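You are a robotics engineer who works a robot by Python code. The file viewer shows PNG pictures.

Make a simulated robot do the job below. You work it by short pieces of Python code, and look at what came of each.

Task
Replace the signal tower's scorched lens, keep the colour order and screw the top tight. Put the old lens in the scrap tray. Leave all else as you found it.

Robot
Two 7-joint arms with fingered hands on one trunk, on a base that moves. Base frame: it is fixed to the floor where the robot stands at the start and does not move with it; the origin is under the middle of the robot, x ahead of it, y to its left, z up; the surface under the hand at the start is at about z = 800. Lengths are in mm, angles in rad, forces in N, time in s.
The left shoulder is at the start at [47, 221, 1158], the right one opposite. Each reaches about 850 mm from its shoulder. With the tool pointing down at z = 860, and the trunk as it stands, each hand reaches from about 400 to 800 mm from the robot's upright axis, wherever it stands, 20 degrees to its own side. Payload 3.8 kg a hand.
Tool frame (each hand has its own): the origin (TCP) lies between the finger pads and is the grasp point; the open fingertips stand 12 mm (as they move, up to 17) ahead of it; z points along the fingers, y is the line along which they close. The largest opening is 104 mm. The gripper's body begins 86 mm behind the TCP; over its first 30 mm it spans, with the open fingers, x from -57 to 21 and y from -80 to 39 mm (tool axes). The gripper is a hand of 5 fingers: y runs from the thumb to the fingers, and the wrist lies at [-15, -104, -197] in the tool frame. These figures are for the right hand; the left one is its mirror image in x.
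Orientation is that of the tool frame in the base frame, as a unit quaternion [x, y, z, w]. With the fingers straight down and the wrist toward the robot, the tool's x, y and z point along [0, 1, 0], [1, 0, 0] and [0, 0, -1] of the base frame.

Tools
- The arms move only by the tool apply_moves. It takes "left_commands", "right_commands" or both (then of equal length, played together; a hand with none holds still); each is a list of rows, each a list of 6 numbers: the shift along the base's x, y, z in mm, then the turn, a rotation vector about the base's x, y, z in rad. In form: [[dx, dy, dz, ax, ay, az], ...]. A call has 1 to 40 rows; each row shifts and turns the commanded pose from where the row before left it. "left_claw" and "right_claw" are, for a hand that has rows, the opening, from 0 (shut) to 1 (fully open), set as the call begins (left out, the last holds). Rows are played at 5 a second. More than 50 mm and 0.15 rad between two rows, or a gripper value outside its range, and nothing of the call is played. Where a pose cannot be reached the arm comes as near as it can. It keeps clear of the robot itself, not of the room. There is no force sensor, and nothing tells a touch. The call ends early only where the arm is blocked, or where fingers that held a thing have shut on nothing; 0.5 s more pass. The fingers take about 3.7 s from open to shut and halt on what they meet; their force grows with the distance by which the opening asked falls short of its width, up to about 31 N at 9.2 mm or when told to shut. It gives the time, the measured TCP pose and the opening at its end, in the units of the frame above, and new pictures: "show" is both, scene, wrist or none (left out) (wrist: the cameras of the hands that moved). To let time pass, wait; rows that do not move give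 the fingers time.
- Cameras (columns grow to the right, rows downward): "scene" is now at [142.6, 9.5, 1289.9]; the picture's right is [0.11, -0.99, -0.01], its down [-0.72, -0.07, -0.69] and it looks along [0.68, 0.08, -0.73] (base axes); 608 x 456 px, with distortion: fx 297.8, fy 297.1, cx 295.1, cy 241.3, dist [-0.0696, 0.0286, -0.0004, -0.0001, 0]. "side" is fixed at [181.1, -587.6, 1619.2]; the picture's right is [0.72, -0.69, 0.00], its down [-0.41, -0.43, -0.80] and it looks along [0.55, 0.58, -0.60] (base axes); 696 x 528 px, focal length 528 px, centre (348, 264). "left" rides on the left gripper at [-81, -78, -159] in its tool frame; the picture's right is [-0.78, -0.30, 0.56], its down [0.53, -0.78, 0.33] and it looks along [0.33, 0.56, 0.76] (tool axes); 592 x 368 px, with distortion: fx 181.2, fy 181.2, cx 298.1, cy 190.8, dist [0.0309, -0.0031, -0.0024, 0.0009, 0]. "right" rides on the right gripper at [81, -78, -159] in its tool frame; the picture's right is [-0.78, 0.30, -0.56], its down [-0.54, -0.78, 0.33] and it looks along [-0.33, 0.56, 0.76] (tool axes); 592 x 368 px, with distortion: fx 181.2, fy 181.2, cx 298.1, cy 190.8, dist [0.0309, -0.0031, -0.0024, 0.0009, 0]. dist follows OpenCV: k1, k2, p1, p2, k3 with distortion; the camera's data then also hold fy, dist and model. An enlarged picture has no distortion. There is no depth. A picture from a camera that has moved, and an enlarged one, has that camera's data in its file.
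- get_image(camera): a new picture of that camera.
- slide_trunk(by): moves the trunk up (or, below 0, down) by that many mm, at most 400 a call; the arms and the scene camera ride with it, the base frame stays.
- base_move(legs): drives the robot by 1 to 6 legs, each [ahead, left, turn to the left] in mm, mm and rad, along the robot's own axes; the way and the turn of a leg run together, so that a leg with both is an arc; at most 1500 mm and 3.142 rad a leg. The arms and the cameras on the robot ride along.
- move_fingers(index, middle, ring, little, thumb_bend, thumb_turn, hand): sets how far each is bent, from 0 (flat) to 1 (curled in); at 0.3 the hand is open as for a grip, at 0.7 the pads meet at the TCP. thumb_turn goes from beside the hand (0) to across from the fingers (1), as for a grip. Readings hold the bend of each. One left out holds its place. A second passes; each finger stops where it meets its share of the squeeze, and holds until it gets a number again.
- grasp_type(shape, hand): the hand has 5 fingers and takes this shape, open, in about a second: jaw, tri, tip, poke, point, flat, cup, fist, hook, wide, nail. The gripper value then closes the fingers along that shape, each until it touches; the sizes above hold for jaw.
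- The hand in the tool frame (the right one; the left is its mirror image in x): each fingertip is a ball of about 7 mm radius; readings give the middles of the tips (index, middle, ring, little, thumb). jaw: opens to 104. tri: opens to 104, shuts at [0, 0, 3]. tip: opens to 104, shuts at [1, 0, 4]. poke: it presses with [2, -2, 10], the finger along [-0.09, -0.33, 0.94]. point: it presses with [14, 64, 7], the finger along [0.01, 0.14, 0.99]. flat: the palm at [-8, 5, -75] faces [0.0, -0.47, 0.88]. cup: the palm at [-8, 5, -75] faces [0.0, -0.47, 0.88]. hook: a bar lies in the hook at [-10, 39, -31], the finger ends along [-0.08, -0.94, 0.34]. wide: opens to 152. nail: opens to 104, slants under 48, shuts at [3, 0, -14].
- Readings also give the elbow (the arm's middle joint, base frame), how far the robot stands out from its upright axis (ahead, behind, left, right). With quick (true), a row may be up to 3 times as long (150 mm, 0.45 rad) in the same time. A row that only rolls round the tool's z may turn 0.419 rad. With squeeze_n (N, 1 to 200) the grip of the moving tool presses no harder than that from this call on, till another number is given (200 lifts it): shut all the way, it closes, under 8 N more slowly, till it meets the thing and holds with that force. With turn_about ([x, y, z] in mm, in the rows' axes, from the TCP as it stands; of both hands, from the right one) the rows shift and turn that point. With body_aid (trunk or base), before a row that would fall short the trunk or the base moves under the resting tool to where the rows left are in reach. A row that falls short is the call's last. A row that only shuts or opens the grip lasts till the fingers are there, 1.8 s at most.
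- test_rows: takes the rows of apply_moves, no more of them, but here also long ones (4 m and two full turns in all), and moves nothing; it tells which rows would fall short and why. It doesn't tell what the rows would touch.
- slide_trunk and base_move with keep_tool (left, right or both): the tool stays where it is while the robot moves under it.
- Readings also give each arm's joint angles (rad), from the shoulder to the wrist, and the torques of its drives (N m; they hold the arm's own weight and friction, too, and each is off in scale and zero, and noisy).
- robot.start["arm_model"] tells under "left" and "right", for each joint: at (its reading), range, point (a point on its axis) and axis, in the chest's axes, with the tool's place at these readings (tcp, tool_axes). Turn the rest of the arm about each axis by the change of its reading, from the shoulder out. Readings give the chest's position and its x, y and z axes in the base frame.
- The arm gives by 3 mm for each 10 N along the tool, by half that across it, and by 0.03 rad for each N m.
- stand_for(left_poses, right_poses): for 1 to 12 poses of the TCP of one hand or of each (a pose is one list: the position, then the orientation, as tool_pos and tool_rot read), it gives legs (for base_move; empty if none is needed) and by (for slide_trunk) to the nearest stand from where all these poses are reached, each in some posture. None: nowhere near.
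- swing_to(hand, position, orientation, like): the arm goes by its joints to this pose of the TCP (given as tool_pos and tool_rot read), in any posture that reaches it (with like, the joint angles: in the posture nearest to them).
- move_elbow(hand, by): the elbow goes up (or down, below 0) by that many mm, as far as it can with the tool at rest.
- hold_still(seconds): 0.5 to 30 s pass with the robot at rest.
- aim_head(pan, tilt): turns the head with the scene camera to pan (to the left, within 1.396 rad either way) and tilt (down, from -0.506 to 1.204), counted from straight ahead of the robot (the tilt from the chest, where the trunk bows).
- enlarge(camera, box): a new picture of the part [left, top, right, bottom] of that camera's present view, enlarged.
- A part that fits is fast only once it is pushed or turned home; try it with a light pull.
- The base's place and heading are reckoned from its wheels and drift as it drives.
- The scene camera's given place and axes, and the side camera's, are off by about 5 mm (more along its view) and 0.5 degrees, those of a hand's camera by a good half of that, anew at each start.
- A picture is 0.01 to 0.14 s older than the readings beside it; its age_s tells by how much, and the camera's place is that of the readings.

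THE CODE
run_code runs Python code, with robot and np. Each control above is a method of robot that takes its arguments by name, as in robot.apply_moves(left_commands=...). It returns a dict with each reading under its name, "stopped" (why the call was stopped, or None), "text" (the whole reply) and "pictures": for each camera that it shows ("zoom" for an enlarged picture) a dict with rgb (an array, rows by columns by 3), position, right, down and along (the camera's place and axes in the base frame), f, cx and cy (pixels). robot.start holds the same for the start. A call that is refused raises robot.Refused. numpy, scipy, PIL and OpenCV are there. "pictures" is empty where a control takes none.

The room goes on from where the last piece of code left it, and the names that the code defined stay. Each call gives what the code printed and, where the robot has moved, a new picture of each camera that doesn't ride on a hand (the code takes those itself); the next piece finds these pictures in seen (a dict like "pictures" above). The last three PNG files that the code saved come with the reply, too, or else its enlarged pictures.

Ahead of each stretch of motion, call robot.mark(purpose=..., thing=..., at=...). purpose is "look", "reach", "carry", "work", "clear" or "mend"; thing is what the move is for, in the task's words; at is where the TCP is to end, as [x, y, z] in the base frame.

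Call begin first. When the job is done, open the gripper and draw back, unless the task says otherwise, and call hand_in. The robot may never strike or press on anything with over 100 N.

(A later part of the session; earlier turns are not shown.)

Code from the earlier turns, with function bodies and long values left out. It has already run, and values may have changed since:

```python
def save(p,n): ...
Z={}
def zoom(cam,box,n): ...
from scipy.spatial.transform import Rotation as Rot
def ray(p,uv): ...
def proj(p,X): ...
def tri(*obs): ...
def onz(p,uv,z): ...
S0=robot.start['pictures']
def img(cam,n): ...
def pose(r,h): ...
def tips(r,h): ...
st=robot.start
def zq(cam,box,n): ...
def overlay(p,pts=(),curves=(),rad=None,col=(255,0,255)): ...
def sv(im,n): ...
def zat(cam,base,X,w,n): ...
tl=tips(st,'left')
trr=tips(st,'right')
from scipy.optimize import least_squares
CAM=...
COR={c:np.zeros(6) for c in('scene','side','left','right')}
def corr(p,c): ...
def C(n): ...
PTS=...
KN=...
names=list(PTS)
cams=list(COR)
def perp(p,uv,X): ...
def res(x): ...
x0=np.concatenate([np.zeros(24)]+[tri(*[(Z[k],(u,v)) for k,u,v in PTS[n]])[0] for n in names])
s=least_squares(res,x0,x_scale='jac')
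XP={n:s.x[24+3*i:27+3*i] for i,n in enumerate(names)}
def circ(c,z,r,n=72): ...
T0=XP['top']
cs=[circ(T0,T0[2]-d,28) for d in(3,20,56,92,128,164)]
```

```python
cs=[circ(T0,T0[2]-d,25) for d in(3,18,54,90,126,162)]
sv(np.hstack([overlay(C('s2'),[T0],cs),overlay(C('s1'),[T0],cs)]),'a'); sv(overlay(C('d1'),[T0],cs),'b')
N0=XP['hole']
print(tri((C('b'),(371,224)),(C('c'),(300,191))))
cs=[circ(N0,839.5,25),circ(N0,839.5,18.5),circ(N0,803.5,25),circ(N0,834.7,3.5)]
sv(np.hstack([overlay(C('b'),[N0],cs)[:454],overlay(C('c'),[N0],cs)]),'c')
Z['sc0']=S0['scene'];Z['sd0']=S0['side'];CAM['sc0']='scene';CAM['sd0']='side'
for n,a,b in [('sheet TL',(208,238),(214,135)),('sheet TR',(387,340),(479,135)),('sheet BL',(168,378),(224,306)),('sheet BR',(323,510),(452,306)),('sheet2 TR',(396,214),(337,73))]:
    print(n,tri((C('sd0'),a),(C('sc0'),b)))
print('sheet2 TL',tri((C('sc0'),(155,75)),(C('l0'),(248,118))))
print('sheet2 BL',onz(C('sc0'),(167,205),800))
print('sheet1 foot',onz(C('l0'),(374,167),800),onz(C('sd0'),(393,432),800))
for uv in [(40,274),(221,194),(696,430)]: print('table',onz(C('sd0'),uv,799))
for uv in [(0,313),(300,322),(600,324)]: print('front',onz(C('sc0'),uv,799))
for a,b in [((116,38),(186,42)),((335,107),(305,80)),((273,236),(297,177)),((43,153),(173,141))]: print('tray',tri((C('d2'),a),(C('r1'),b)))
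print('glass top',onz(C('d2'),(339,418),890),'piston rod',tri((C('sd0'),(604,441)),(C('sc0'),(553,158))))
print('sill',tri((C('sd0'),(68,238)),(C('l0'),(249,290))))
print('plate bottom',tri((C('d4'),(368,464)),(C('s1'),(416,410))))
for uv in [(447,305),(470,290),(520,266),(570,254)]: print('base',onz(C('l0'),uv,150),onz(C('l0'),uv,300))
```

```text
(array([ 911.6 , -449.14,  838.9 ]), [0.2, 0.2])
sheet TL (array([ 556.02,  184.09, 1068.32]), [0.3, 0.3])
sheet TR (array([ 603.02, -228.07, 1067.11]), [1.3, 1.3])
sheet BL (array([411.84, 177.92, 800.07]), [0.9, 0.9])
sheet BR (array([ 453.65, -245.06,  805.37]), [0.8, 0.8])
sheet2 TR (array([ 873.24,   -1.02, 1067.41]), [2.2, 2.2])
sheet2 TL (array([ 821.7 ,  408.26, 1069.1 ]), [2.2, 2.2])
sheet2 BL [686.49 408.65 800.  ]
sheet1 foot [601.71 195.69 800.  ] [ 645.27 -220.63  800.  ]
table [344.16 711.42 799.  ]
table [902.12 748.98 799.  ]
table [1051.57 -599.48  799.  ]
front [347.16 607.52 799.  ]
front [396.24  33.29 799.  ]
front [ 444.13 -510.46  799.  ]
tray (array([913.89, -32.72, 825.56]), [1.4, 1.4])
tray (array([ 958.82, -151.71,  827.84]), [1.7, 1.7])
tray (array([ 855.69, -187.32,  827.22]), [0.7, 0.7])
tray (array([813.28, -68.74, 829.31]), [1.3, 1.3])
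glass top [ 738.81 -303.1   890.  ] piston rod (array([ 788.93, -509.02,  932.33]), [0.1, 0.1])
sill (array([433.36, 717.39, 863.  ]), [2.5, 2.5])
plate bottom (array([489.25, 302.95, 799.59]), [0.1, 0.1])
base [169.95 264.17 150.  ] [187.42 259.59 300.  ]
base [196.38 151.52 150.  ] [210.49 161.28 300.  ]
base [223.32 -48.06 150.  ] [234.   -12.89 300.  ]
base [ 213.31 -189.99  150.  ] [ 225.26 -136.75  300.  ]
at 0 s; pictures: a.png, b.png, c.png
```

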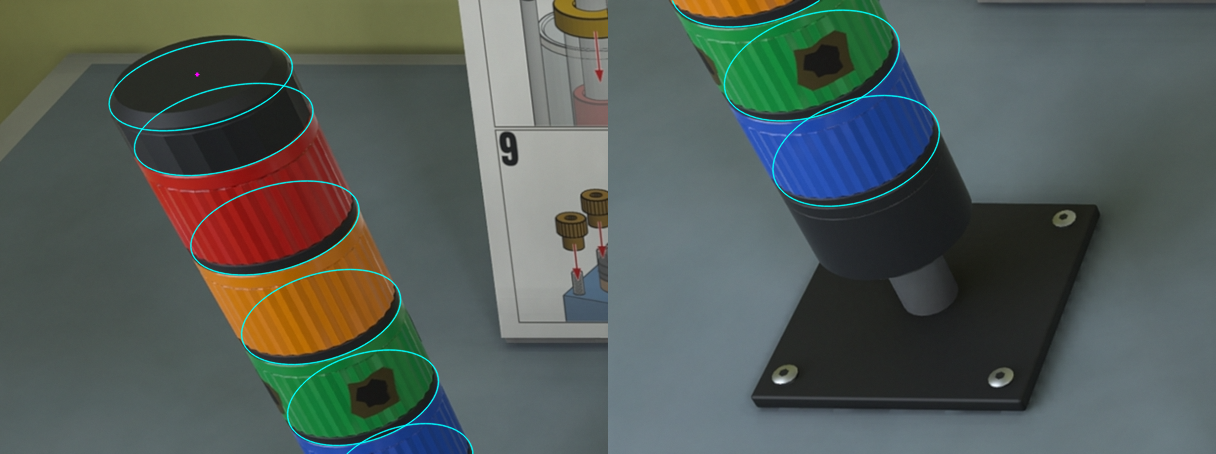

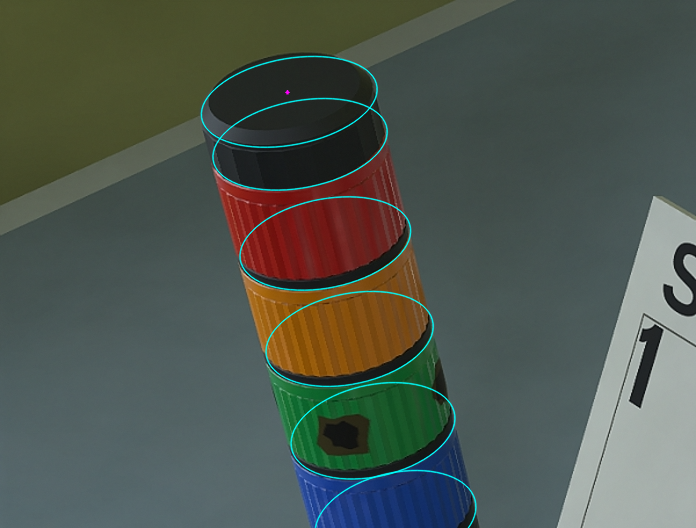

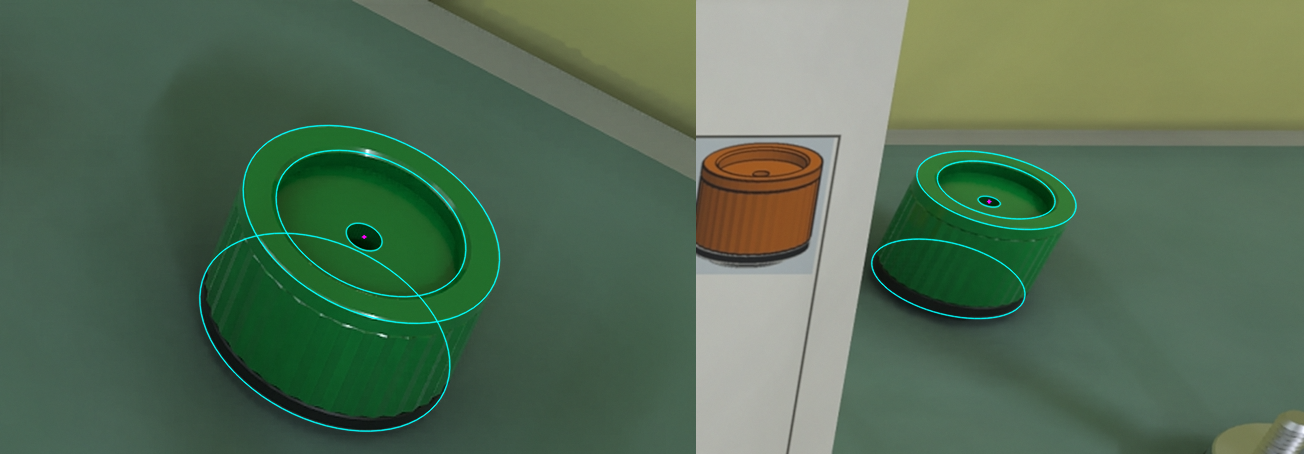

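```python
AM=robot.start['arm_model']
def fk(h,q,cp,cR):
    m=AM[h]; R=np.eye(3); t=np.zeros(3); pts=[]
    for i in range(7):
        p=np.array(m['point'][i]); a=np.array(m['axis'][i]); pts.append(R@p+t)
        Ri=Rot.from_rotvec(a/np.linalg.norm(a)*(q[i]-m['at'][i])).as_matrix()
        t=t+R@(p-Ri@p); R=R@Ri
    pts.append(R@np.array(m['tcp'])+t)
    return np.array(pts)@cR.T+cp, cR@R@np.array(m['tool_axes']).T
def chest(r): return np.array(r['chest position']),np.array(r['chest axes']).T
RD=Rot.from_matrix(np.array([[0,1,0],[1,0,0],[0,0,-1.]]).T)
def ori(yaw,tilt=0,h='left'):
    s=-1 if h=='left' else 1
    return Rot.from_euler('z',yaw,degrees=True)*RD*Rot.from_euler('y',s*tilt,degrees=True)
print(ori(0,30).as_matrix().T, ori(0,30).inv().apply([0,0,1]))
def seg(P0,R0,P1,R1,n=1):
    return [list(map(float,np.r_[(np.array(P1)-P0)/n,(R1*R0.inv()).as_rotvec()/n]))]*n
P,R=pose(st,'left'); G=np.array([530.5,351,1036])
for sgn in(1,-1):
    rows=seg(P,R,G,ori(0))+[[0,0,0,0,0,sgn*np.radians(10)]]*20
    r=robot.test_rows(left_commands=rows); print(sgn,r['text'])
print(r.keys())
for h,y in(('left',0),('left',45),('left',80),('right',0),('right',20)):
    ps=[list(map(float,np.r_[[880,-125,835],ori(y,30,h).as_quat()]))]
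    print(h,y,robot.stand_for(**{h+'_poses':ps})['text'])
print(onz(C('sc0'),(412,398),0),onz(C('sc0'),(145,392),0),[onz(C('sc0'),(300,369),z) for z in(0,200)],[onz(C('sc0'),(122,363),z) for z in(0,200)])
zq('scene',[30,300,300,456],'u1');zq('scene',[340,300,608,456],'u2'); sv(np.hstack([Z['u1']['rgb'],Z['u2']['rgb']]),'a')
zq('left',[400,220,592,368],'u3'); save(Z['u3'],'b.png')
```

```text
[[ 0.    0.87 -0.5 ]
 [ 1.    0.    0.  ]
 [ 0.   -0.5  -0.87]] [-0.5   0.   -0.87]
1 left hand would fall short: row 15, 16, 17, 18, 19, 20, 21 (row 15: joint 2, 6 at its end (1 is at the shoulder); short by 1.0 mm and 0.07 rad; no clear posture reaches the last pose from here; it does with the base 100.0 mm ahead and 0.0 to the left; it does with the tool turned by [0.087, -0.244, 0.0] rad about the base axes; with body_aid the robot looks for a place from which the rows are in reach)
left fingertips at the last pose, as now bent (base frame): [[474.0, 336.0, 1034.0], [479.0, 320.0, 1033.0], [484.0, 303.0, 1037.0], [491.0, 290.0, 1056.0], [586.0, 370.0, 1035.0]]
-1 left hand would fall short: row 16, 17, 18, 19, 20, 21 (row 16: joint 2, 6 at its end (1 is at the shoulder); short by 2.0 mm and 0.175 rad; another posture of the arm reaches the last pose; with body_aid the robot looks for a place from which the rows are in reach)
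left fingertips at the last pose, as now bent (base frame): [[478.0, 376.0, 1034.0], [471.0, 360.0, 1033.0], [464.0, 344.0, 1037.0], [462.0, 329.0, 1056.0], [586.0, 330.0, 1035.0]]
dict_keys(['stopped', 'text', 'left hand would fall short', 'left fingertips at the last pose, as now bent (base frame)', 'pictures'])
left 0 legs: [[150.0, 0.0, 0.0], [0.0, 0.0, -0.262]]
by: -200.0
left 45 legs: [[150.0, -150.0, 0.0]]
by: -200.0
left 80 legs: [[225.0, -225.0, 0.0]]
by: -100.0
right 0 legs: [[150.0, 0.0, 0.0]]
by: -200.0
right 20 legs: [[150.0, 0.0, 0.0], [0.0, 0.0, 0.262]]
by: -200.0
[ 523.66 -406.45    0.  ] [424.65 677.24   0.  ] [array([594.88,  53.24,   0.  ]), array([524.23,  46.09, 200.  ])] [array([526.05, 833.33,   0.  ]), array([466.09, 704.99, 200.  ])]
at 0 s; pictures: scene, side, a.png, b.png
```

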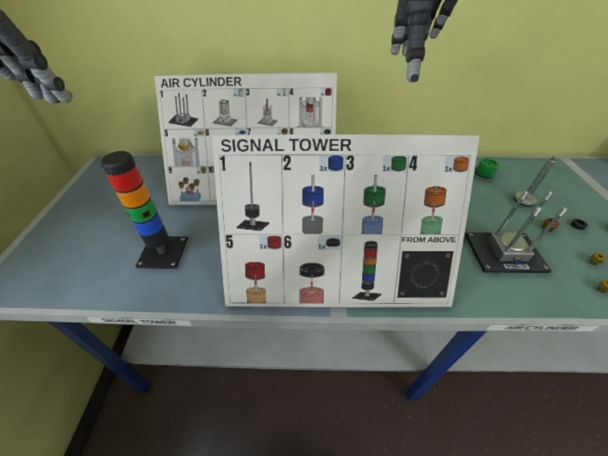

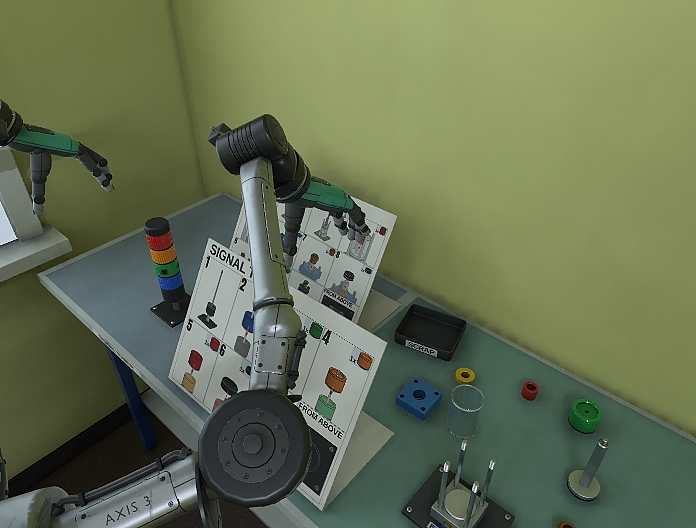

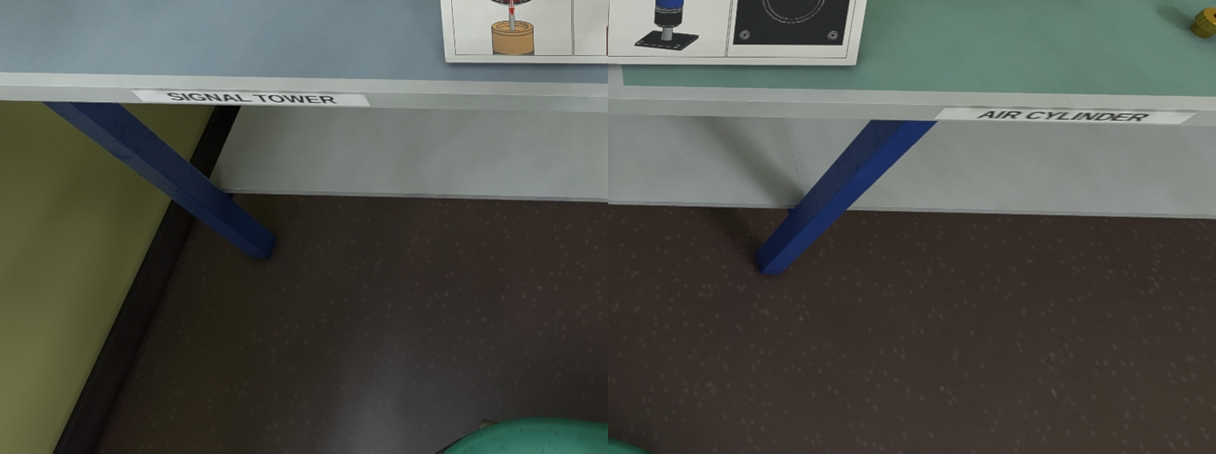

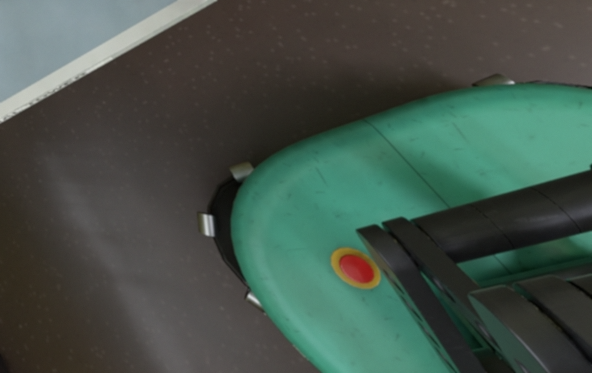

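```python
from scipy.spatial.transform import Slerp
from scipy.ndimage import gaussian_filter1d
CMD={h:pose(st,h) for h in('left','right')}
LAST=st
def path_rows(P0,R0,wps,v=35,w=0.12,blend=12):
    Ps=[np.array(P0,float)]+[np.array(p,float) for p,_ in wps]; Rs=[R0]+[r for _,r in wps]
    L=[max(np.linalg.norm(Ps[i+1]-Ps[i]),(Rs[i+1]*Rs[i].inv()).magnitude()*v/w,1e-3) for i in range(len(wps))]
    s=np.r_[0,np.cumsum(L)]; N=1500; u=np.linspace(0,s[-1],N)
    PP=np.stack([np.interp(u,s,[p[k] for p in Ps]) for k in range(3)],1)
    Q=Slerp(s,Rot.concatenate(Rs))(u).as_quat()
    for i in range(1,N):
        if Q[i]@Q[i-1]<0: Q[i]*=-1
    A=np.hstack([PP,Q])
    if len(wps)>1 and blend>0:
        E=np.vstack([2*A[0]-A[:0:-1],A,2*A[-1]-A[-2::-1]]); A=gaussian_filter1d(E,blend/(s[-1]/N),axis=0)[N-1:2*N-1]
    n=int(np.ceil(s[-1]/v))
    wt=np.ones(n) if n<2 else np.r_[.35,.75,np.ones(max(n-2,0)),.7,.3]
    t=np.r_[0,np.cumsum(wt)]/wt.sum()*s[-1]
    B=np.stack([np.interp(t,u,A[:,k]) for k in range(7)],1); RR=Rot.from_quat(B[:,3:])
    return [list(map(float,np.r_[B[i+1,:3]-B[i,:3],(RR[i+1]*RR[i].inv()).as_rotvec()])) for i in range(len(B)-1)]
def rep(r,h='left'):
    P,R=pose(r,h)
    print('t',r['clock'],'stop',r['stopped'],'P',P,'err',P-CMD[h][0],'rot err deg',np.degrees((R*CMD[h][1].inv()).as_rotvec()),'w',r[h+'_grip_width'])
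    print('  q',r[h+'_joint angles'],'tq',r[h+'_joint torques'],'elbow',r[h+'_elbow']); print('  tips',r[h+'_fingertips'],'chest',r['chest position'])
    for k in r:
        if k not in st and k!='pictures': print('  !',k,r[k])
def play(rows,h='left',claw=None,quiet=False,**kw):
    global LAST
    a={h+'_commands':rows}
    if claw is not None: a[h+'_claw']=claw
    r=robot.apply_moves(**a,**kw); P,R=CMD[h]
    for x in rows: P=P+np.array(x[:3]); R=Rot.from_rotvec(x[3:])*R
    CMD[h]=(P,R); LAST=r
    if not quiet or r['stopped']: rep(r,h)
    if r['stopped']: CMD[h]=pose(r,h)
    return r
def go(wps,h='left',claw=None,v=35,w=0.12,blend=12,**kw):
    return play(path_rows(*CMD[h],wps,v,w,blend),h,claw,**kw)
def test(wps,h='left'):
    P,R=CMD[h]; rows=[]
    for p,r in wps: rows+=seg(P,R,p,r); P,R=np.array(p,float),r
    print(robot.test_rows(**{h+'_commands':rows})['text'].split('\n')[0])
def mark(p,t,at): robot.mark(purpose=p,thing=t,at=[float(x) for x in at])
TW=np.array([530.5,351.0])
def cap_pose(yaw,z,off=(2,0,0),c=None):
    c=TW if c is None else c
    R=ori(yaw); return np.r_[c,z]-R.apply(off),R
p=cap_pose(-110,1062)
mark('reach','top of the signal tower',cap_pose(-110,1036)[0])
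r=robot.grasp_type(shape='tri',hand='left'); rep(r)
r=go([cap_pose(-100,1100),p],claw=0.7)
```

```text
t 0.9 stop None P [ 388.3  311.1 1169.7] err [-0.1  0.   0. ] rot err deg [0. 0. 0.] w 102.4
  q [0.503, 1.731, 0.295, 2.21, 1.707, -1.494, 0.679] tq [5.49, 8.49, 5.94, -2.63, -0.43, 0.65, -0.04] elbow [52.7, 509.1, 1220.7]
  tips [[-8.2, 58.1, 2.9], [8.9, 59.0, 4.1], [24.8, -8.6, -49.8], [35.9, -9.1, -54.9], [0.0, -59.4, 2.3]] chest [7.7, 0.3, 1162.6]
t 5.2 stop None P [ 529.9  350.6 1062.2] err [ 1.28 -1.08  0.2 ] rot err deg [ 0.06  0.34 -0.17] w 74.8
  q [-0.941, 2.365, 0.888, 0.878, 2.648, -1.792, -1.874] tq [15.44, 4.15, 5.43, -2.21, 0.69, -0.2, 0.02] elbow [251.5, 406.3, 1253.0]
  tips [[-8.2, 43.1, 3.7], [9.2, 43.7, 3.6], [24.4, -7.2, -56.1], [36.5, -9.2, -62.6], [-0.1, -44.5, 2.9]] chest [9.0, -1.0, 1162.3]
  ! left joints allow a turn about the tool's z of [0.349, -4.189]
at 5 s; pictures: scene, side
```

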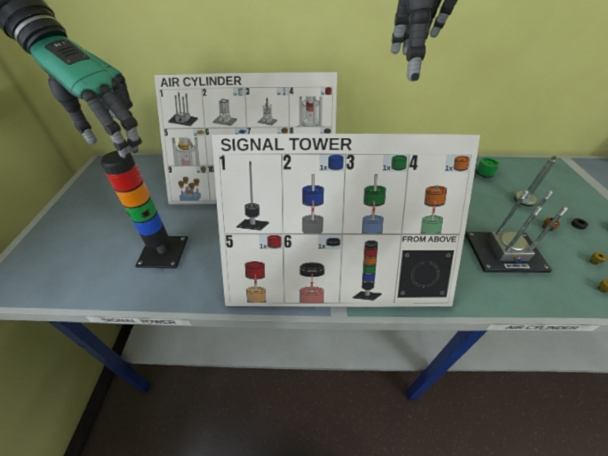

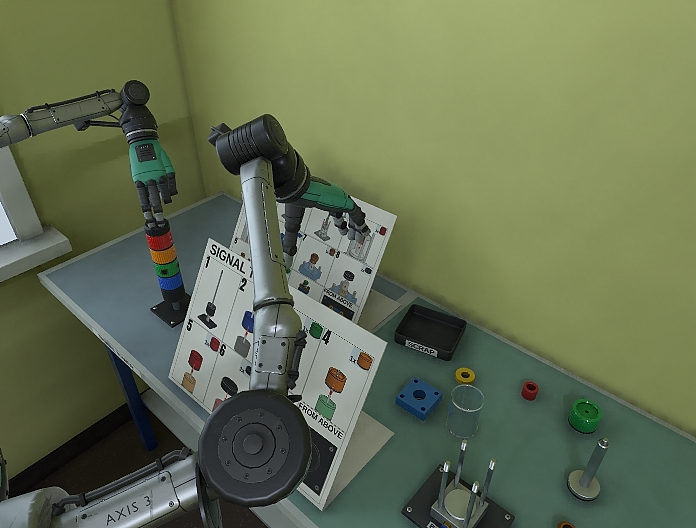

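```python
BASE={}
def snap(cam):
    r=robot.get_image(camera=cam); BASE[cam]=corr(r['pictures'][cam],COR[cam]); return BASE[cam]
def look(cam,X,mm=130,n=None):
    b=snap(cam); X=np.array(X,float); d=(X-b['position'])@b['along']; w=min(mm*b['f']/d,b['rgb'].shape[1]-1)
    n=n or cam; zat(cam,b,X,w,n); CAM[n]=cam; return C(n)
def hs(ims):
    H=max(i.shape[0] for i in ims); return np.hstack([np.pad(i,((0,H-i.shape[0]),(0,0),(0,0))) for i in ims])
print(LAST['robot x, y, heading'],LAST['chest axes'],LAST['right_tool_pos'])
cs=[circ(TW,1036.5-d,25) for d in(3,18,54,90)]
for c,n in(('scene','a'),('side','b'),('left','c')):
    p=look(c,np.r_[TW,1040],190); sv(overlay(p,tips(LAST,'left'),cs,rad=7),n)
```

```text
[0.8, -2.2, 0.001] [[0.9915, 0.0, -0.1298], [0.0, 1.0, 0.0001], [0.1298, -0.0001, 0.9915]] [595.5, -88.8, 1170.4]
at 5 s; pictures: a.png, b.png, c.png
```

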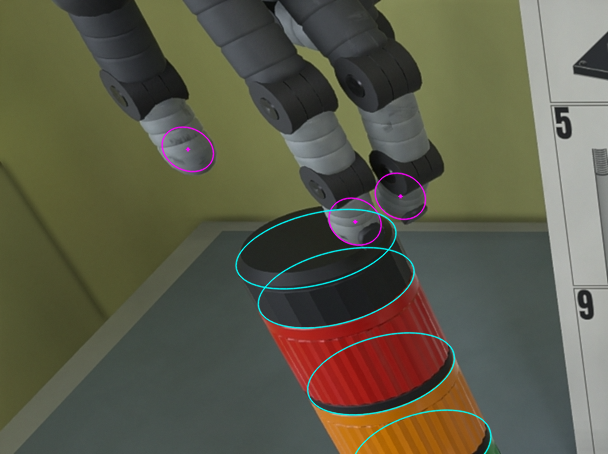

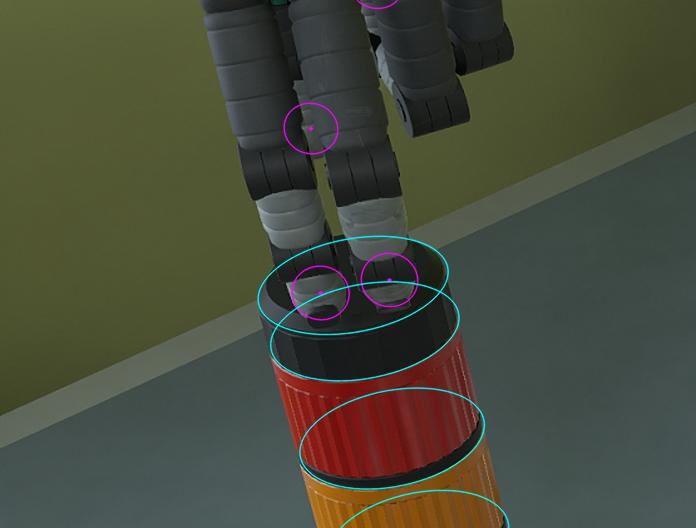

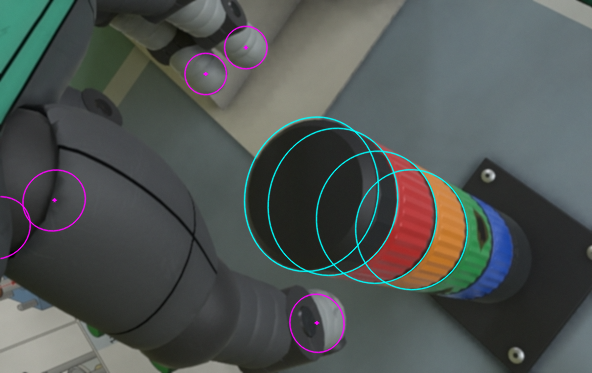

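```python
OFF=(0.3,-0.4,0)
def cap_pose(yaw,z,c=None):
    c=TW+np.array([-0.9,0.7]) if c is None else c
    R=ori(yaw); return np.r_[c,z]-R.apply(OFF),R
r=go([cap_pose(-110,1030.5)],v=20)
r=play([[0]*6],claw=0.0)
for c,n in(('scene','a'),('side','b'),('left','c')):
    p=look(c,np.r_[TW,1025],120); sv(overlay(p,tips(LAST,'left')[[0,1,4]]),n)
```

```text
t 6.4 stop None P [ 529.5  350.5 1030.4] err [ 0.32 -0.93 -0.1 ] rot err deg [ 0.06  0.34 -0.15] w 74.8
  q [-0.981, 2.339, 0.883, 0.925, 2.634, -1.726, -1.897] tq [14.54, 4.51, 6.02, -2.44, 0.74, -0.21, -0.09] elbow [253.8, 413.6, 1241.0]
  tips [[-8.2, 43.1, 3.7], [9.2, 43.7, 3.6], [24.4, -7.2, -56.1], [36.5, -9.2, -62.6], [-0.1, -44.5, 2.9]] chest [9.0, -0.8, 1162.3]
  ! left joints allow a turn about the tool's z of [0.524, -4.189]
t 8.6 stop None P [ 529.3  349.6 1029.6] err [ 0.12 -1.83 -0.9 ] rot err deg [ 0.06  0.34 -0.04] w 34.8
  q [-0.983, 2.34, 0.883, 0.925, 2.634, -1.724, -1.897] tq [15.64, 3.67, 5.55, -2.12, 0.7, -0.22, -0.03] elbow [253.8, 413.6, 1241.0]
  tips [[-8.9, 25.8, 3.5], [7.9, 26.0, 3.9], [24.0, -6.8, -61.1], [35.8, -8.1, -66.9], [-1.5, -29.4, 2.4]] chest [9.1, -1.0, 1162.3]
  ! left joints allow a turn about the tool's z of [0.524, -4.189]
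at 9 s; pictures: scene, side, a.png, b.png, c.png
```

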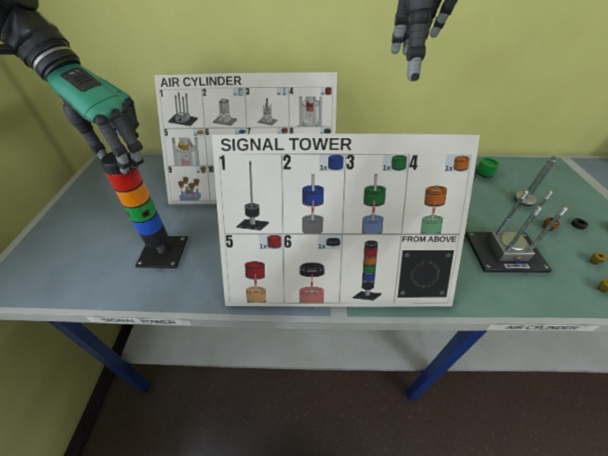

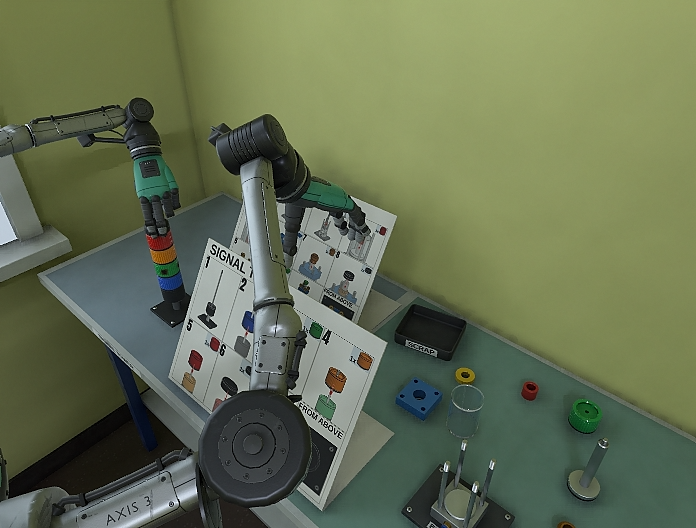

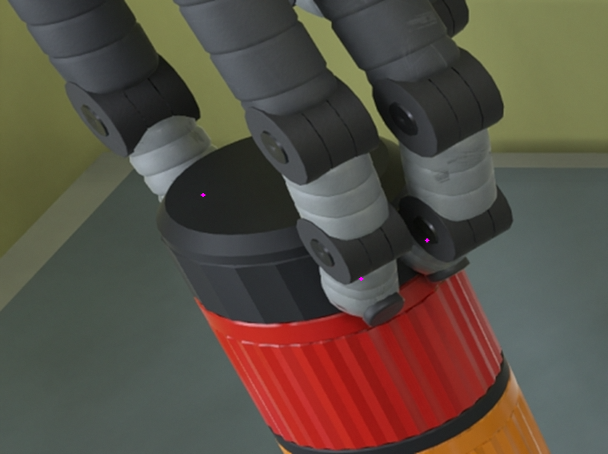

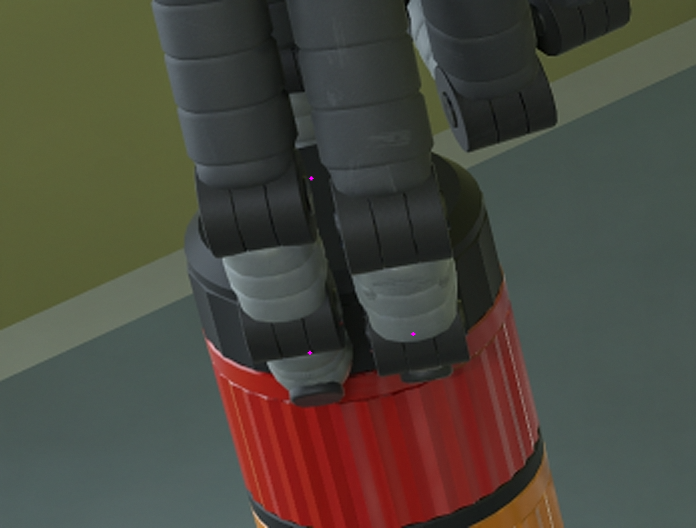

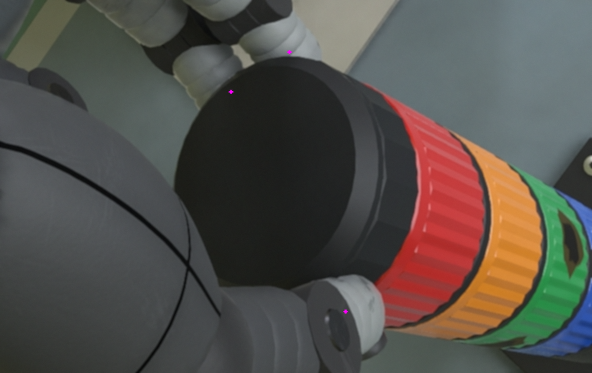

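```python
def turn(y0,y1,z0,z1,c0=None,c1=None,step=8,**kw):
    n=int(np.ceil(abs(y1-y0)/step)); wt=np.r_[.4,np.ones(max(n-1,0)),.6]; t=np.cumsum(wt)/wt.sum()
    P,R=CMD['left']; rows=[]
    for u in t:
        y=y0+(y1-y0)*u
        c=TW+np.array([-0.5,0.7])*np.clip(-y/110,0,1)
        p,r=cap_pose(y,z0+(z1-z0)*u,c); rows+=seg(P,R,p,r); P,R=p,r
    return play(rows,**kw)
prevL=np.array(Z['left']['rgb']); prevS=np.array(Z['scene']['rgb'])
mark('work','top of the signal tower',cap_pose(100,1031.5)[0])
r=turn(-110,-85,1030.5,1030.6)
a=look('left',np.r_[TW,1025],120); b=look('scene',np.r_[TW,1025],120)
sv(hs([prevL,a['rgb']]),'a'); sv(hs([prevS,b['rgb']]),'b')
p=look('scene',np.r_[TW,880],260); sv(overlay(p,[XP['s1'],XP['s2'],XP['s3']]),'c')
```

```text
t 10.9 stop None P [ 529.5  349.3 1030.1] err [-0.35 -1.82 -0.5 ] rot err deg [-0.36  0.33 -0.41] w 34.3
  q [-0.845, 2.162, 0.829, 1.183, 2.606, -1.421, -1.499] tq [15.88, 5.41, 8.25, -2.84, 1.09, 0.58, -0.07] elbow [208.6, 450.2, 1243.1]
  tips [[-9.2, 26.2, 3.8], [9.6, 25.8, 4.4], [24.7, -3.5, -65.9], [37.7, -5.9, -71.0], [-1.5, -29.4, 2.4]] chest [9.1, -0.7, 1162.3]
  ! left joints allow a turn about the tool's z of [0.873, -3.84]
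at 11 s; pictures: scene, side, a.png, b.png, c.png
```

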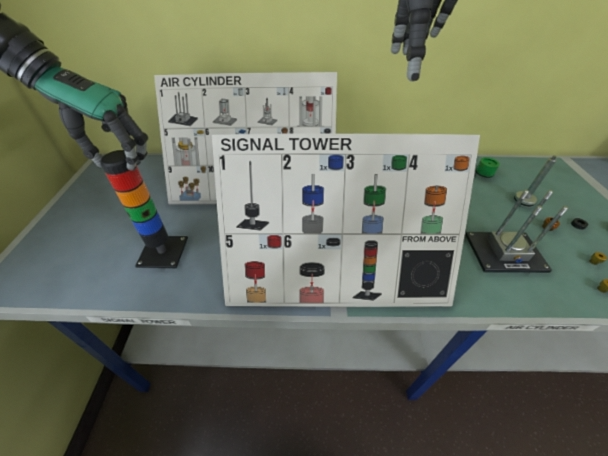

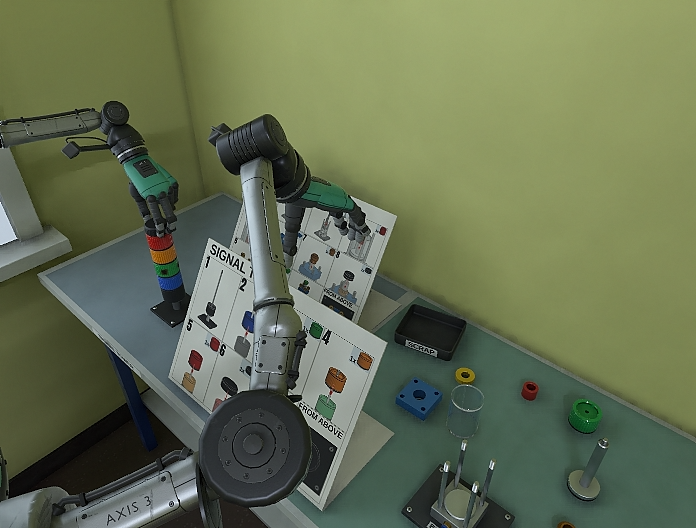

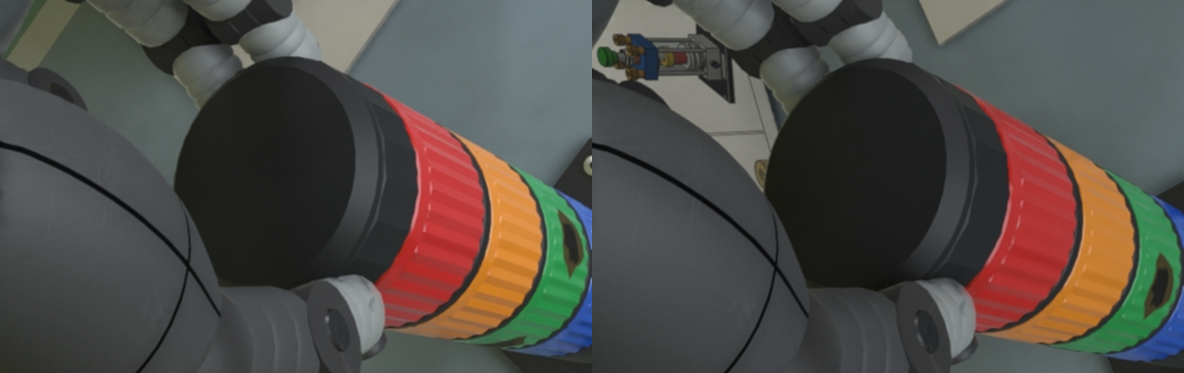

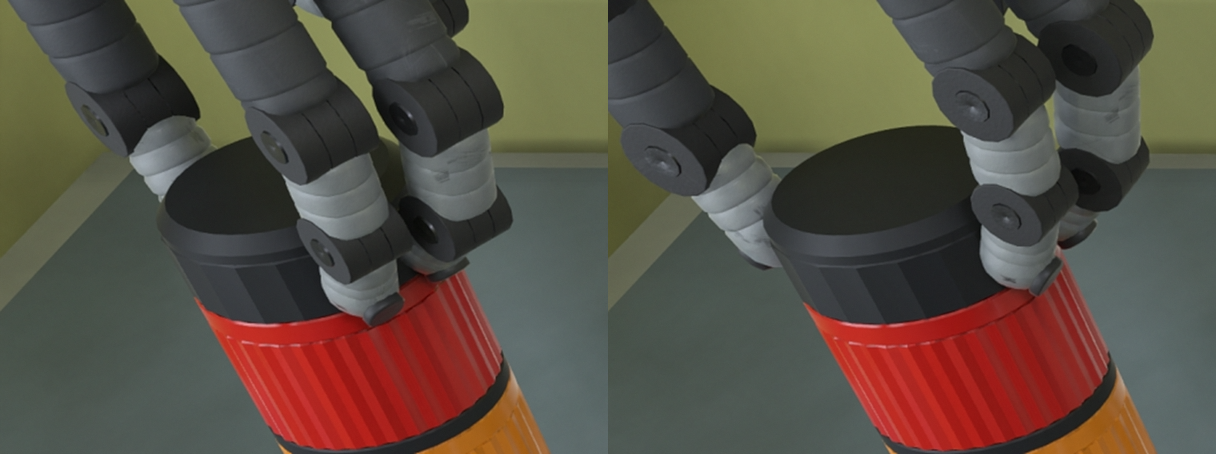

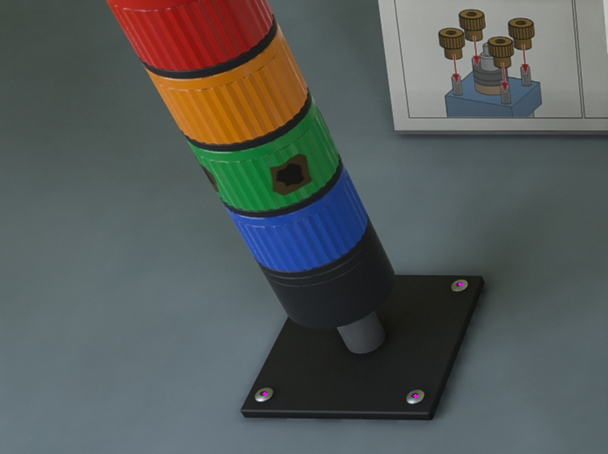

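```python
test([cap_pose(y,1031) for y in range(-70,111,20)])
r=turn(-85,105,1030.6,1032.0)
a=look('left',np.r_[TW,1025],120); b=look('scene',np.r_[TW,1025],120); c=look('side',np.r_[TW,1025],120)
sv(hs([prevL,a['rgb']]),'a'); cs=[circ(TW,1036.5,22),circ(TW,1018.5,25)]
sv(hs([overlay(b,[],cs),overlay(c,[],cs)]),'b'); save(BASE['left'],'c.png'); Z['l105']=robot.get_image(camera='left')['pictures']['left']; CAM['l105']='left'
```

```text
every row is in reach
t 16.3 stop None P [ 530.2  353.2 1031.6] err [-0.49  1.74 -0.4 ] rot err deg [ 0.27 -0.31 -0.07] w 32.9
  q [-0.73, 2.513, 0.695, 1.471, 1.728, -1.744, 2.358] tq [17.34, 5.34, 8.1, -4.96, -1.16, -0.27, 0.14] elbow [249.2, 375.7, 1303.5]
  tips [[-9.2, 26.2, 3.8], [7.9, 26.7, 3.6], [24.7, -3.5, -65.9], [37.7, -5.9, -71.0], [-1.5, -29.4, 2.4]] chest [6.7, 0.8, 1163.6]
  ! left joints allow a turn about the tool's z of [4.189, -0.524]
at 16 s; pictures: scene, side, a.png, b.png, c.png
```

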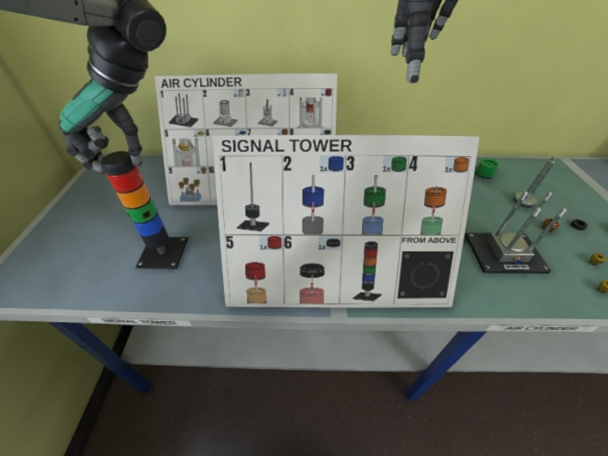

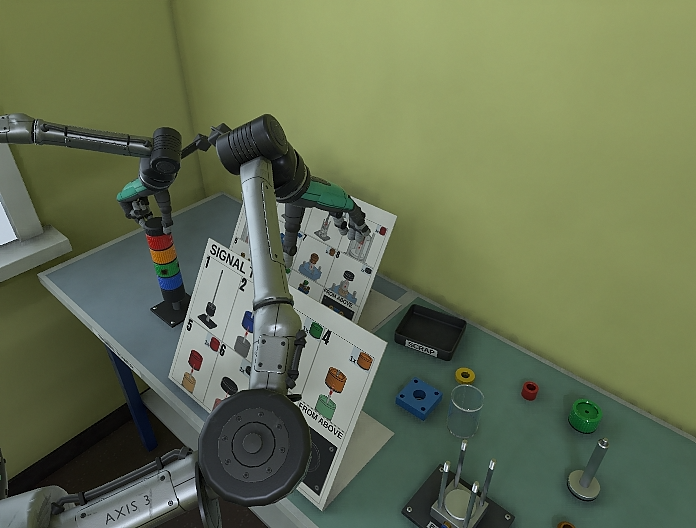

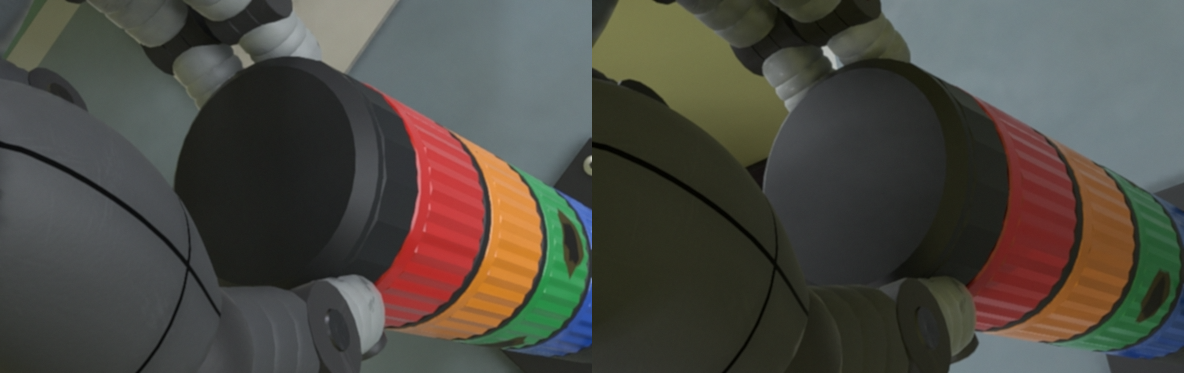

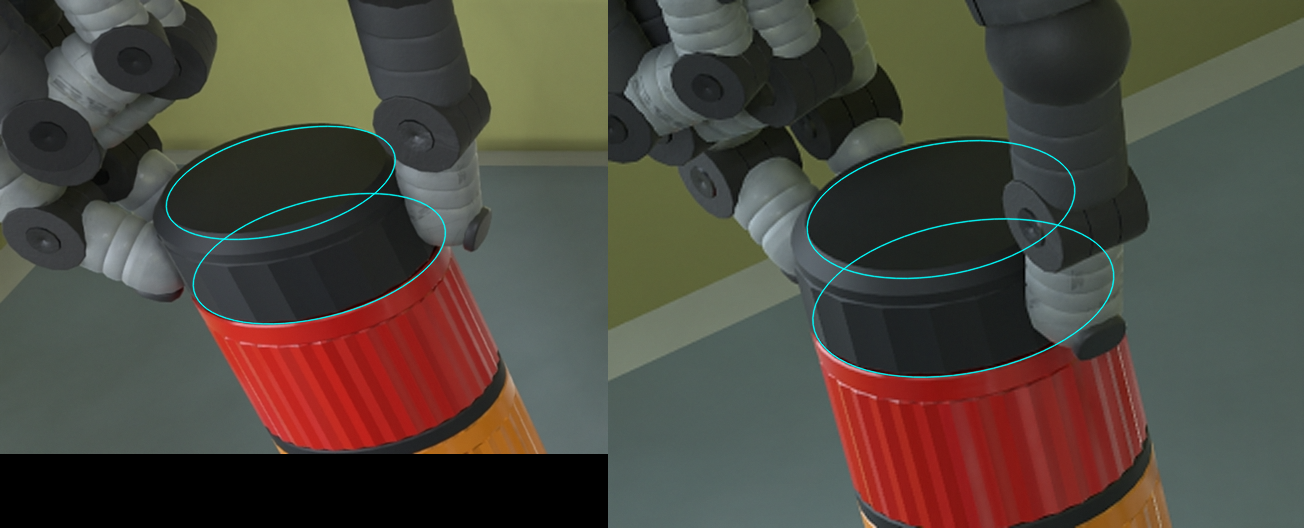

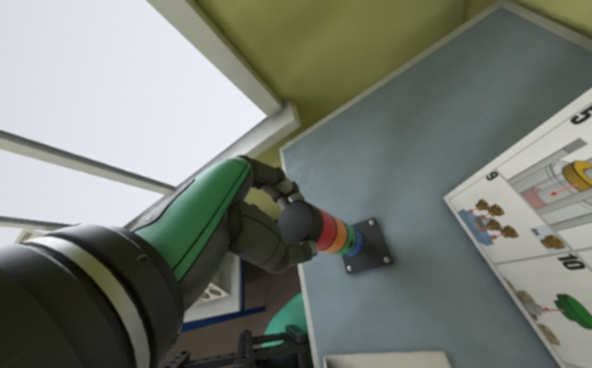

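```python
from scipy.ndimage import map_coordinates
def cap_top(p,c=None,r=22,angs=range(30,100,4),zs=np.arange(1032,1050,0.05)):
    c=TW if c is None else c
    im=np.asarray(p['rgb']).astype(float)[:,:,1]; out=[]
    for a in angs:
        X=np.stack([np.full_like(zs,c[0]+r*np.cos(np.radians(a))),np.full_like(zs,c[1]+r*np.sin(np.radians(a))),zs],1)
        u=proj(p,X); v=map_coordinates(im,[u[:,1],u[:,0]],order=1); g=gaussian_filter1d(v,6,order=1); out.append(zs[np.argmax(g)])
    return np.array(out)
def capcheck():
    zq('side',[115,210,215,285],'side'); CAM['side']='side'
    d=cap_top(C('side'),angs=range(55,105,4))-cap_top(C('d1'),angs=range(55,105,4)); print('rise',d,np.median(d))
capcheck()
sv(hs([Z['d1']['rgb'][20:220,170:420],Z['side']['rgb'][20:220,170:420]]).repeat(2,0).repeat(2,1),'a')
```

```text
rise [0.7  0.55 0.6  0.55 0.55 0.65 0.7  0.6  0.65 0.65 0.7  0.65 0.65] 0.6499999999994088
at 16 s; pictures: a.png
```

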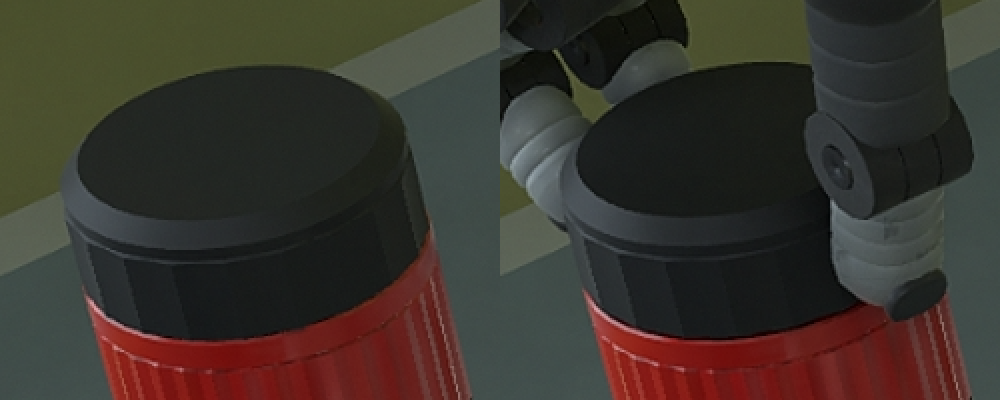

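```python
def stroke_off(yfrom,rise,ya=-112,yb=108,pull=1.8):
    z=CMD['left'][0][2]
    play([[0]*6],claw=0.62,quiet=True)
    turn(yfrom,ya,z,1030.5+rise,step=8.4,quiet=True)
    play([[0]*6],claw=0.0)
    return turn(ya,yb,1030.5+rise,1030.5+rise+(yb-ya)/360+pull,step=8.4)
mark('work','top of the signal tower',cap_pose(108,1033.5)[0])
r=stroke_off(105,0.6)
capcheck()
a=look('left',np.r_[TW,1025],120); b=look('scene',np.r_[TW,1025],120)
sv(hs([a['rgb'],b['rgb']]),'a')
```

```text
t 25.9 stop None P [ 527.8  350.9 1033.6] err [-1.77 -0.54  2.5 ] rot err deg [-0.   -0.   -0.01] w 36.7
  q [-1.025, 2.325, 0.99, 0.913, 2.564, -1.766, -1.895] tq [15.94, 3.4, 6.31, -1.85, 0.76, 0.04, -0.06] elbow [252.3, 414.5, 1229.1]
  tips [[-8.1, 24.5, 4.4], [9.5, 26.2, 3.3], [25.6, -6.6, -60.4], [36.1, -8.4, -67.6], [-1.2, -30.8, 2.4]] chest [8.3, 0.2, 1162.7]
  ! left joints allow a turn about the tool's z of [0.349, -4.189]
t 31.9 stop None P [ 532.6  352.8 1034.7] err [1.94 1.33 1.19] rot err deg [ 0.26 -0.19  0.19] w 33.2
  q [-0.754, 2.513, 0.733, 1.431, 1.731, -1.792, 2.386] tq [15.95, 4.49, 7.18, -3.22, -0.11, -0.77, -0.07] elbow [251.6, 376.3, 1296.4]
  tips [[-10.0, 25.2, 4.4], [9.9, 26.5, 4.4], [24.8, -4.8, -65.4], [36.8, -4.7, -70.5], [0.2, -29.6, 3.2]] chest [8.5, 0.9, 1162.2]
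  ! left joints allow a turn about the tool's z of [4.189, -0.349]
rise [1.35 1.15 1.15 1.25 1.15 1.2  1.2  1.3  1.2  1.25 1.25 1.25 1.2 ] 1.1999999999989086
at 32 s; pictures: scene, side, a.png
```

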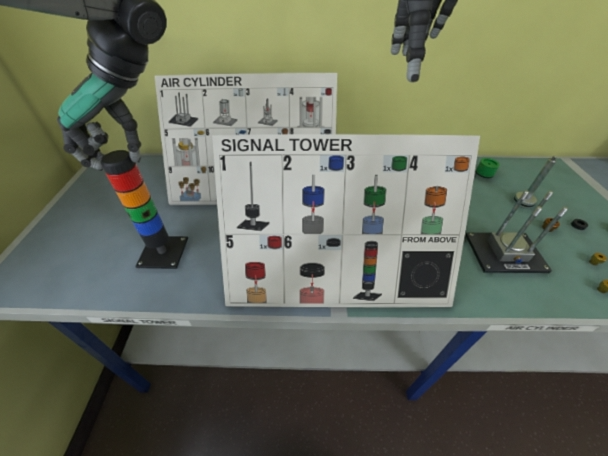

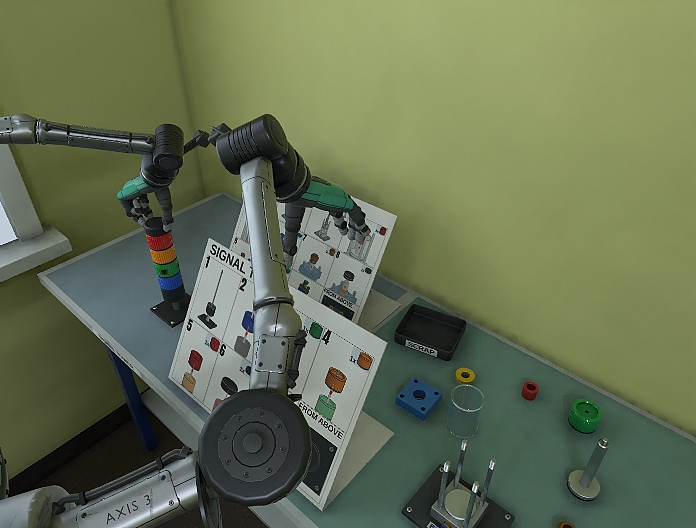

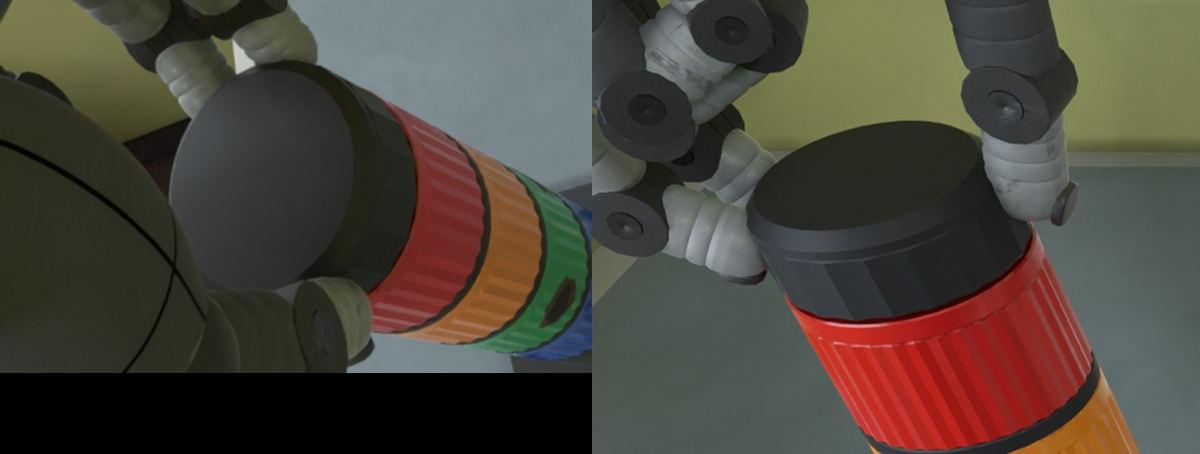

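```python
def stroke_off(yfrom,rise,ya=-112,yb=108,pull=2.0):
    z=CMD['left'][0][2]
    play([[0]*6],claw=0.62)
    r=turn(yfrom,ya,z,1030.5+rise,step=8.4)
    e=pose(r,'left')[0]-cap_pose(ya,1030.5+rise,TW)[0]
    keep=CMD['left']
    play([list(map(float,-e*0.8))+[0,0,0]] if np.linalg.norm(e)>1.2 else [[0]*6],claw=0.0,quiet=True); CMD['left']=keep
    if LAST['left_grip_width']>38: play([[0]*6],claw=0.0,quiet=True)
    rep(LAST)
    return turn(ya,yb,1030.5+rise,1030.5+rise+(yb-ya)/360+pull,step=8.4)
mark('work','top of the signal tower',cap_pose(108,1034.3)[0])
r=stroke_off(108,1.2)
capcheck()
a=look('left',np.r_[TW,1025],120); b=look('scene',np.r_[TW,1025],120)
sv(hs([a['rgb'],b['rgb']]),'a')
```

```text
t 33.6 stop None P [ 531.5  352.  1036.8] err [0.84 0.53 3.29] rot err deg [ 0.24 -0.08  0.17] w 63.9
  q [-0.754, 2.515, 0.733, 1.426, 1.733, -1.792, 2.379] tq [14.38, 3.21, 5.46, -3.05, -0.52, -0.6, -0.03] elbow [253.6, 372.6, 1297.9]
  tips [[-8.8, 39.6, 4.1], [9.0, 40.0, 3.6], [25.1, -6.7, -56.3], [37.4, -7.6, -61.7], [-0.5, -40.0, 3.0]] chest [8.5, 0.2, 1163.3]
  ! left joints allow a turn about the tool's z of [4.189, -0.349]
t 39.8 stop None P [ 528.4  351.4 1033.3] err [-1.17 -0.04  1.6 ] rot err deg [-0.41  0.31 -0.26] w 63.9
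  q [-1.044, 2.334, 1.005, 0.888, 2.562, -1.782, -1.904] tq [15.69, 3.1, 5.49, -1.78, 0.69, -0.24, -0.02] elbow [252.7, 414.9, 1231.3]
  tips [[-8.8, 39.6, 4.1], [9.0, 40.0, 3.6], [25.1, -6.7, -56.3], [36.0, -9.2, -60.7], [-0.5, -40.0, 3.0]] chest [8.3, 0.4, 1163.7]
  ! left joints allow a turn about the tool's z of [0.349, -4.189]
t 41.4 stop None P [ 531.9  350.2 1032.2] err [ 2.33 -1.24  0.5 ] rot err deg [-0.32  0.18 -0.04] w 37.8
  q [-1.047, 2.339, 1.005, 0.883, 2.564, -1.78, -1.904] tq [14.63, 3.73, 5.36, -1.67, 0.77, -0.56, -0.01] elbow [257.6, 414.2, 1229.7]
  tips [[-10.2, 26.7, 4.2], [9.4, 26.0, 3.6], [24.3, -7.1, -58.8], [35.6, -8.2, -65.3], [0.0, -29.2, 3.3]] chest [8.7, 0.4, 1163.7]
  ! left joints allow a turn about the tool's z of [0.349, -4.189]
t 47.5 stop None P [ 530.   351.8 1033.5] err [-0.66  0.33 -0.81] rot err deg [ 0.26 -0.19  0.06] w 33.7
  q [-0.731, 2.534, 0.688, 1.44, 1.765, -1.765, 2.386] tq [16.3, 5.31, 7.57, -4.8, -0.96, 0.83, 0.2] elbow [253.6, 372.7, 1303.6]
  tips [[-9.1, 27.0, 4.1], [9.5, 25.9, 4.2], [25.2, -3.2, -65.3], [37.3, -6.0, -69.5], [-1.9, -28.7, 3.2]] chest [5.9, 1.2, 1163.4]
  ! left joints allow a turn about the tool's z of [4.189, -0.349]
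rise [1.85 1.85 1.8  1.8  1.7  1.8  1.8  1.9  1.9  1.85 1.8  1.85 1.8 ] 1.799999999998363
at 47 s; pictures: scene, side, a.png
```

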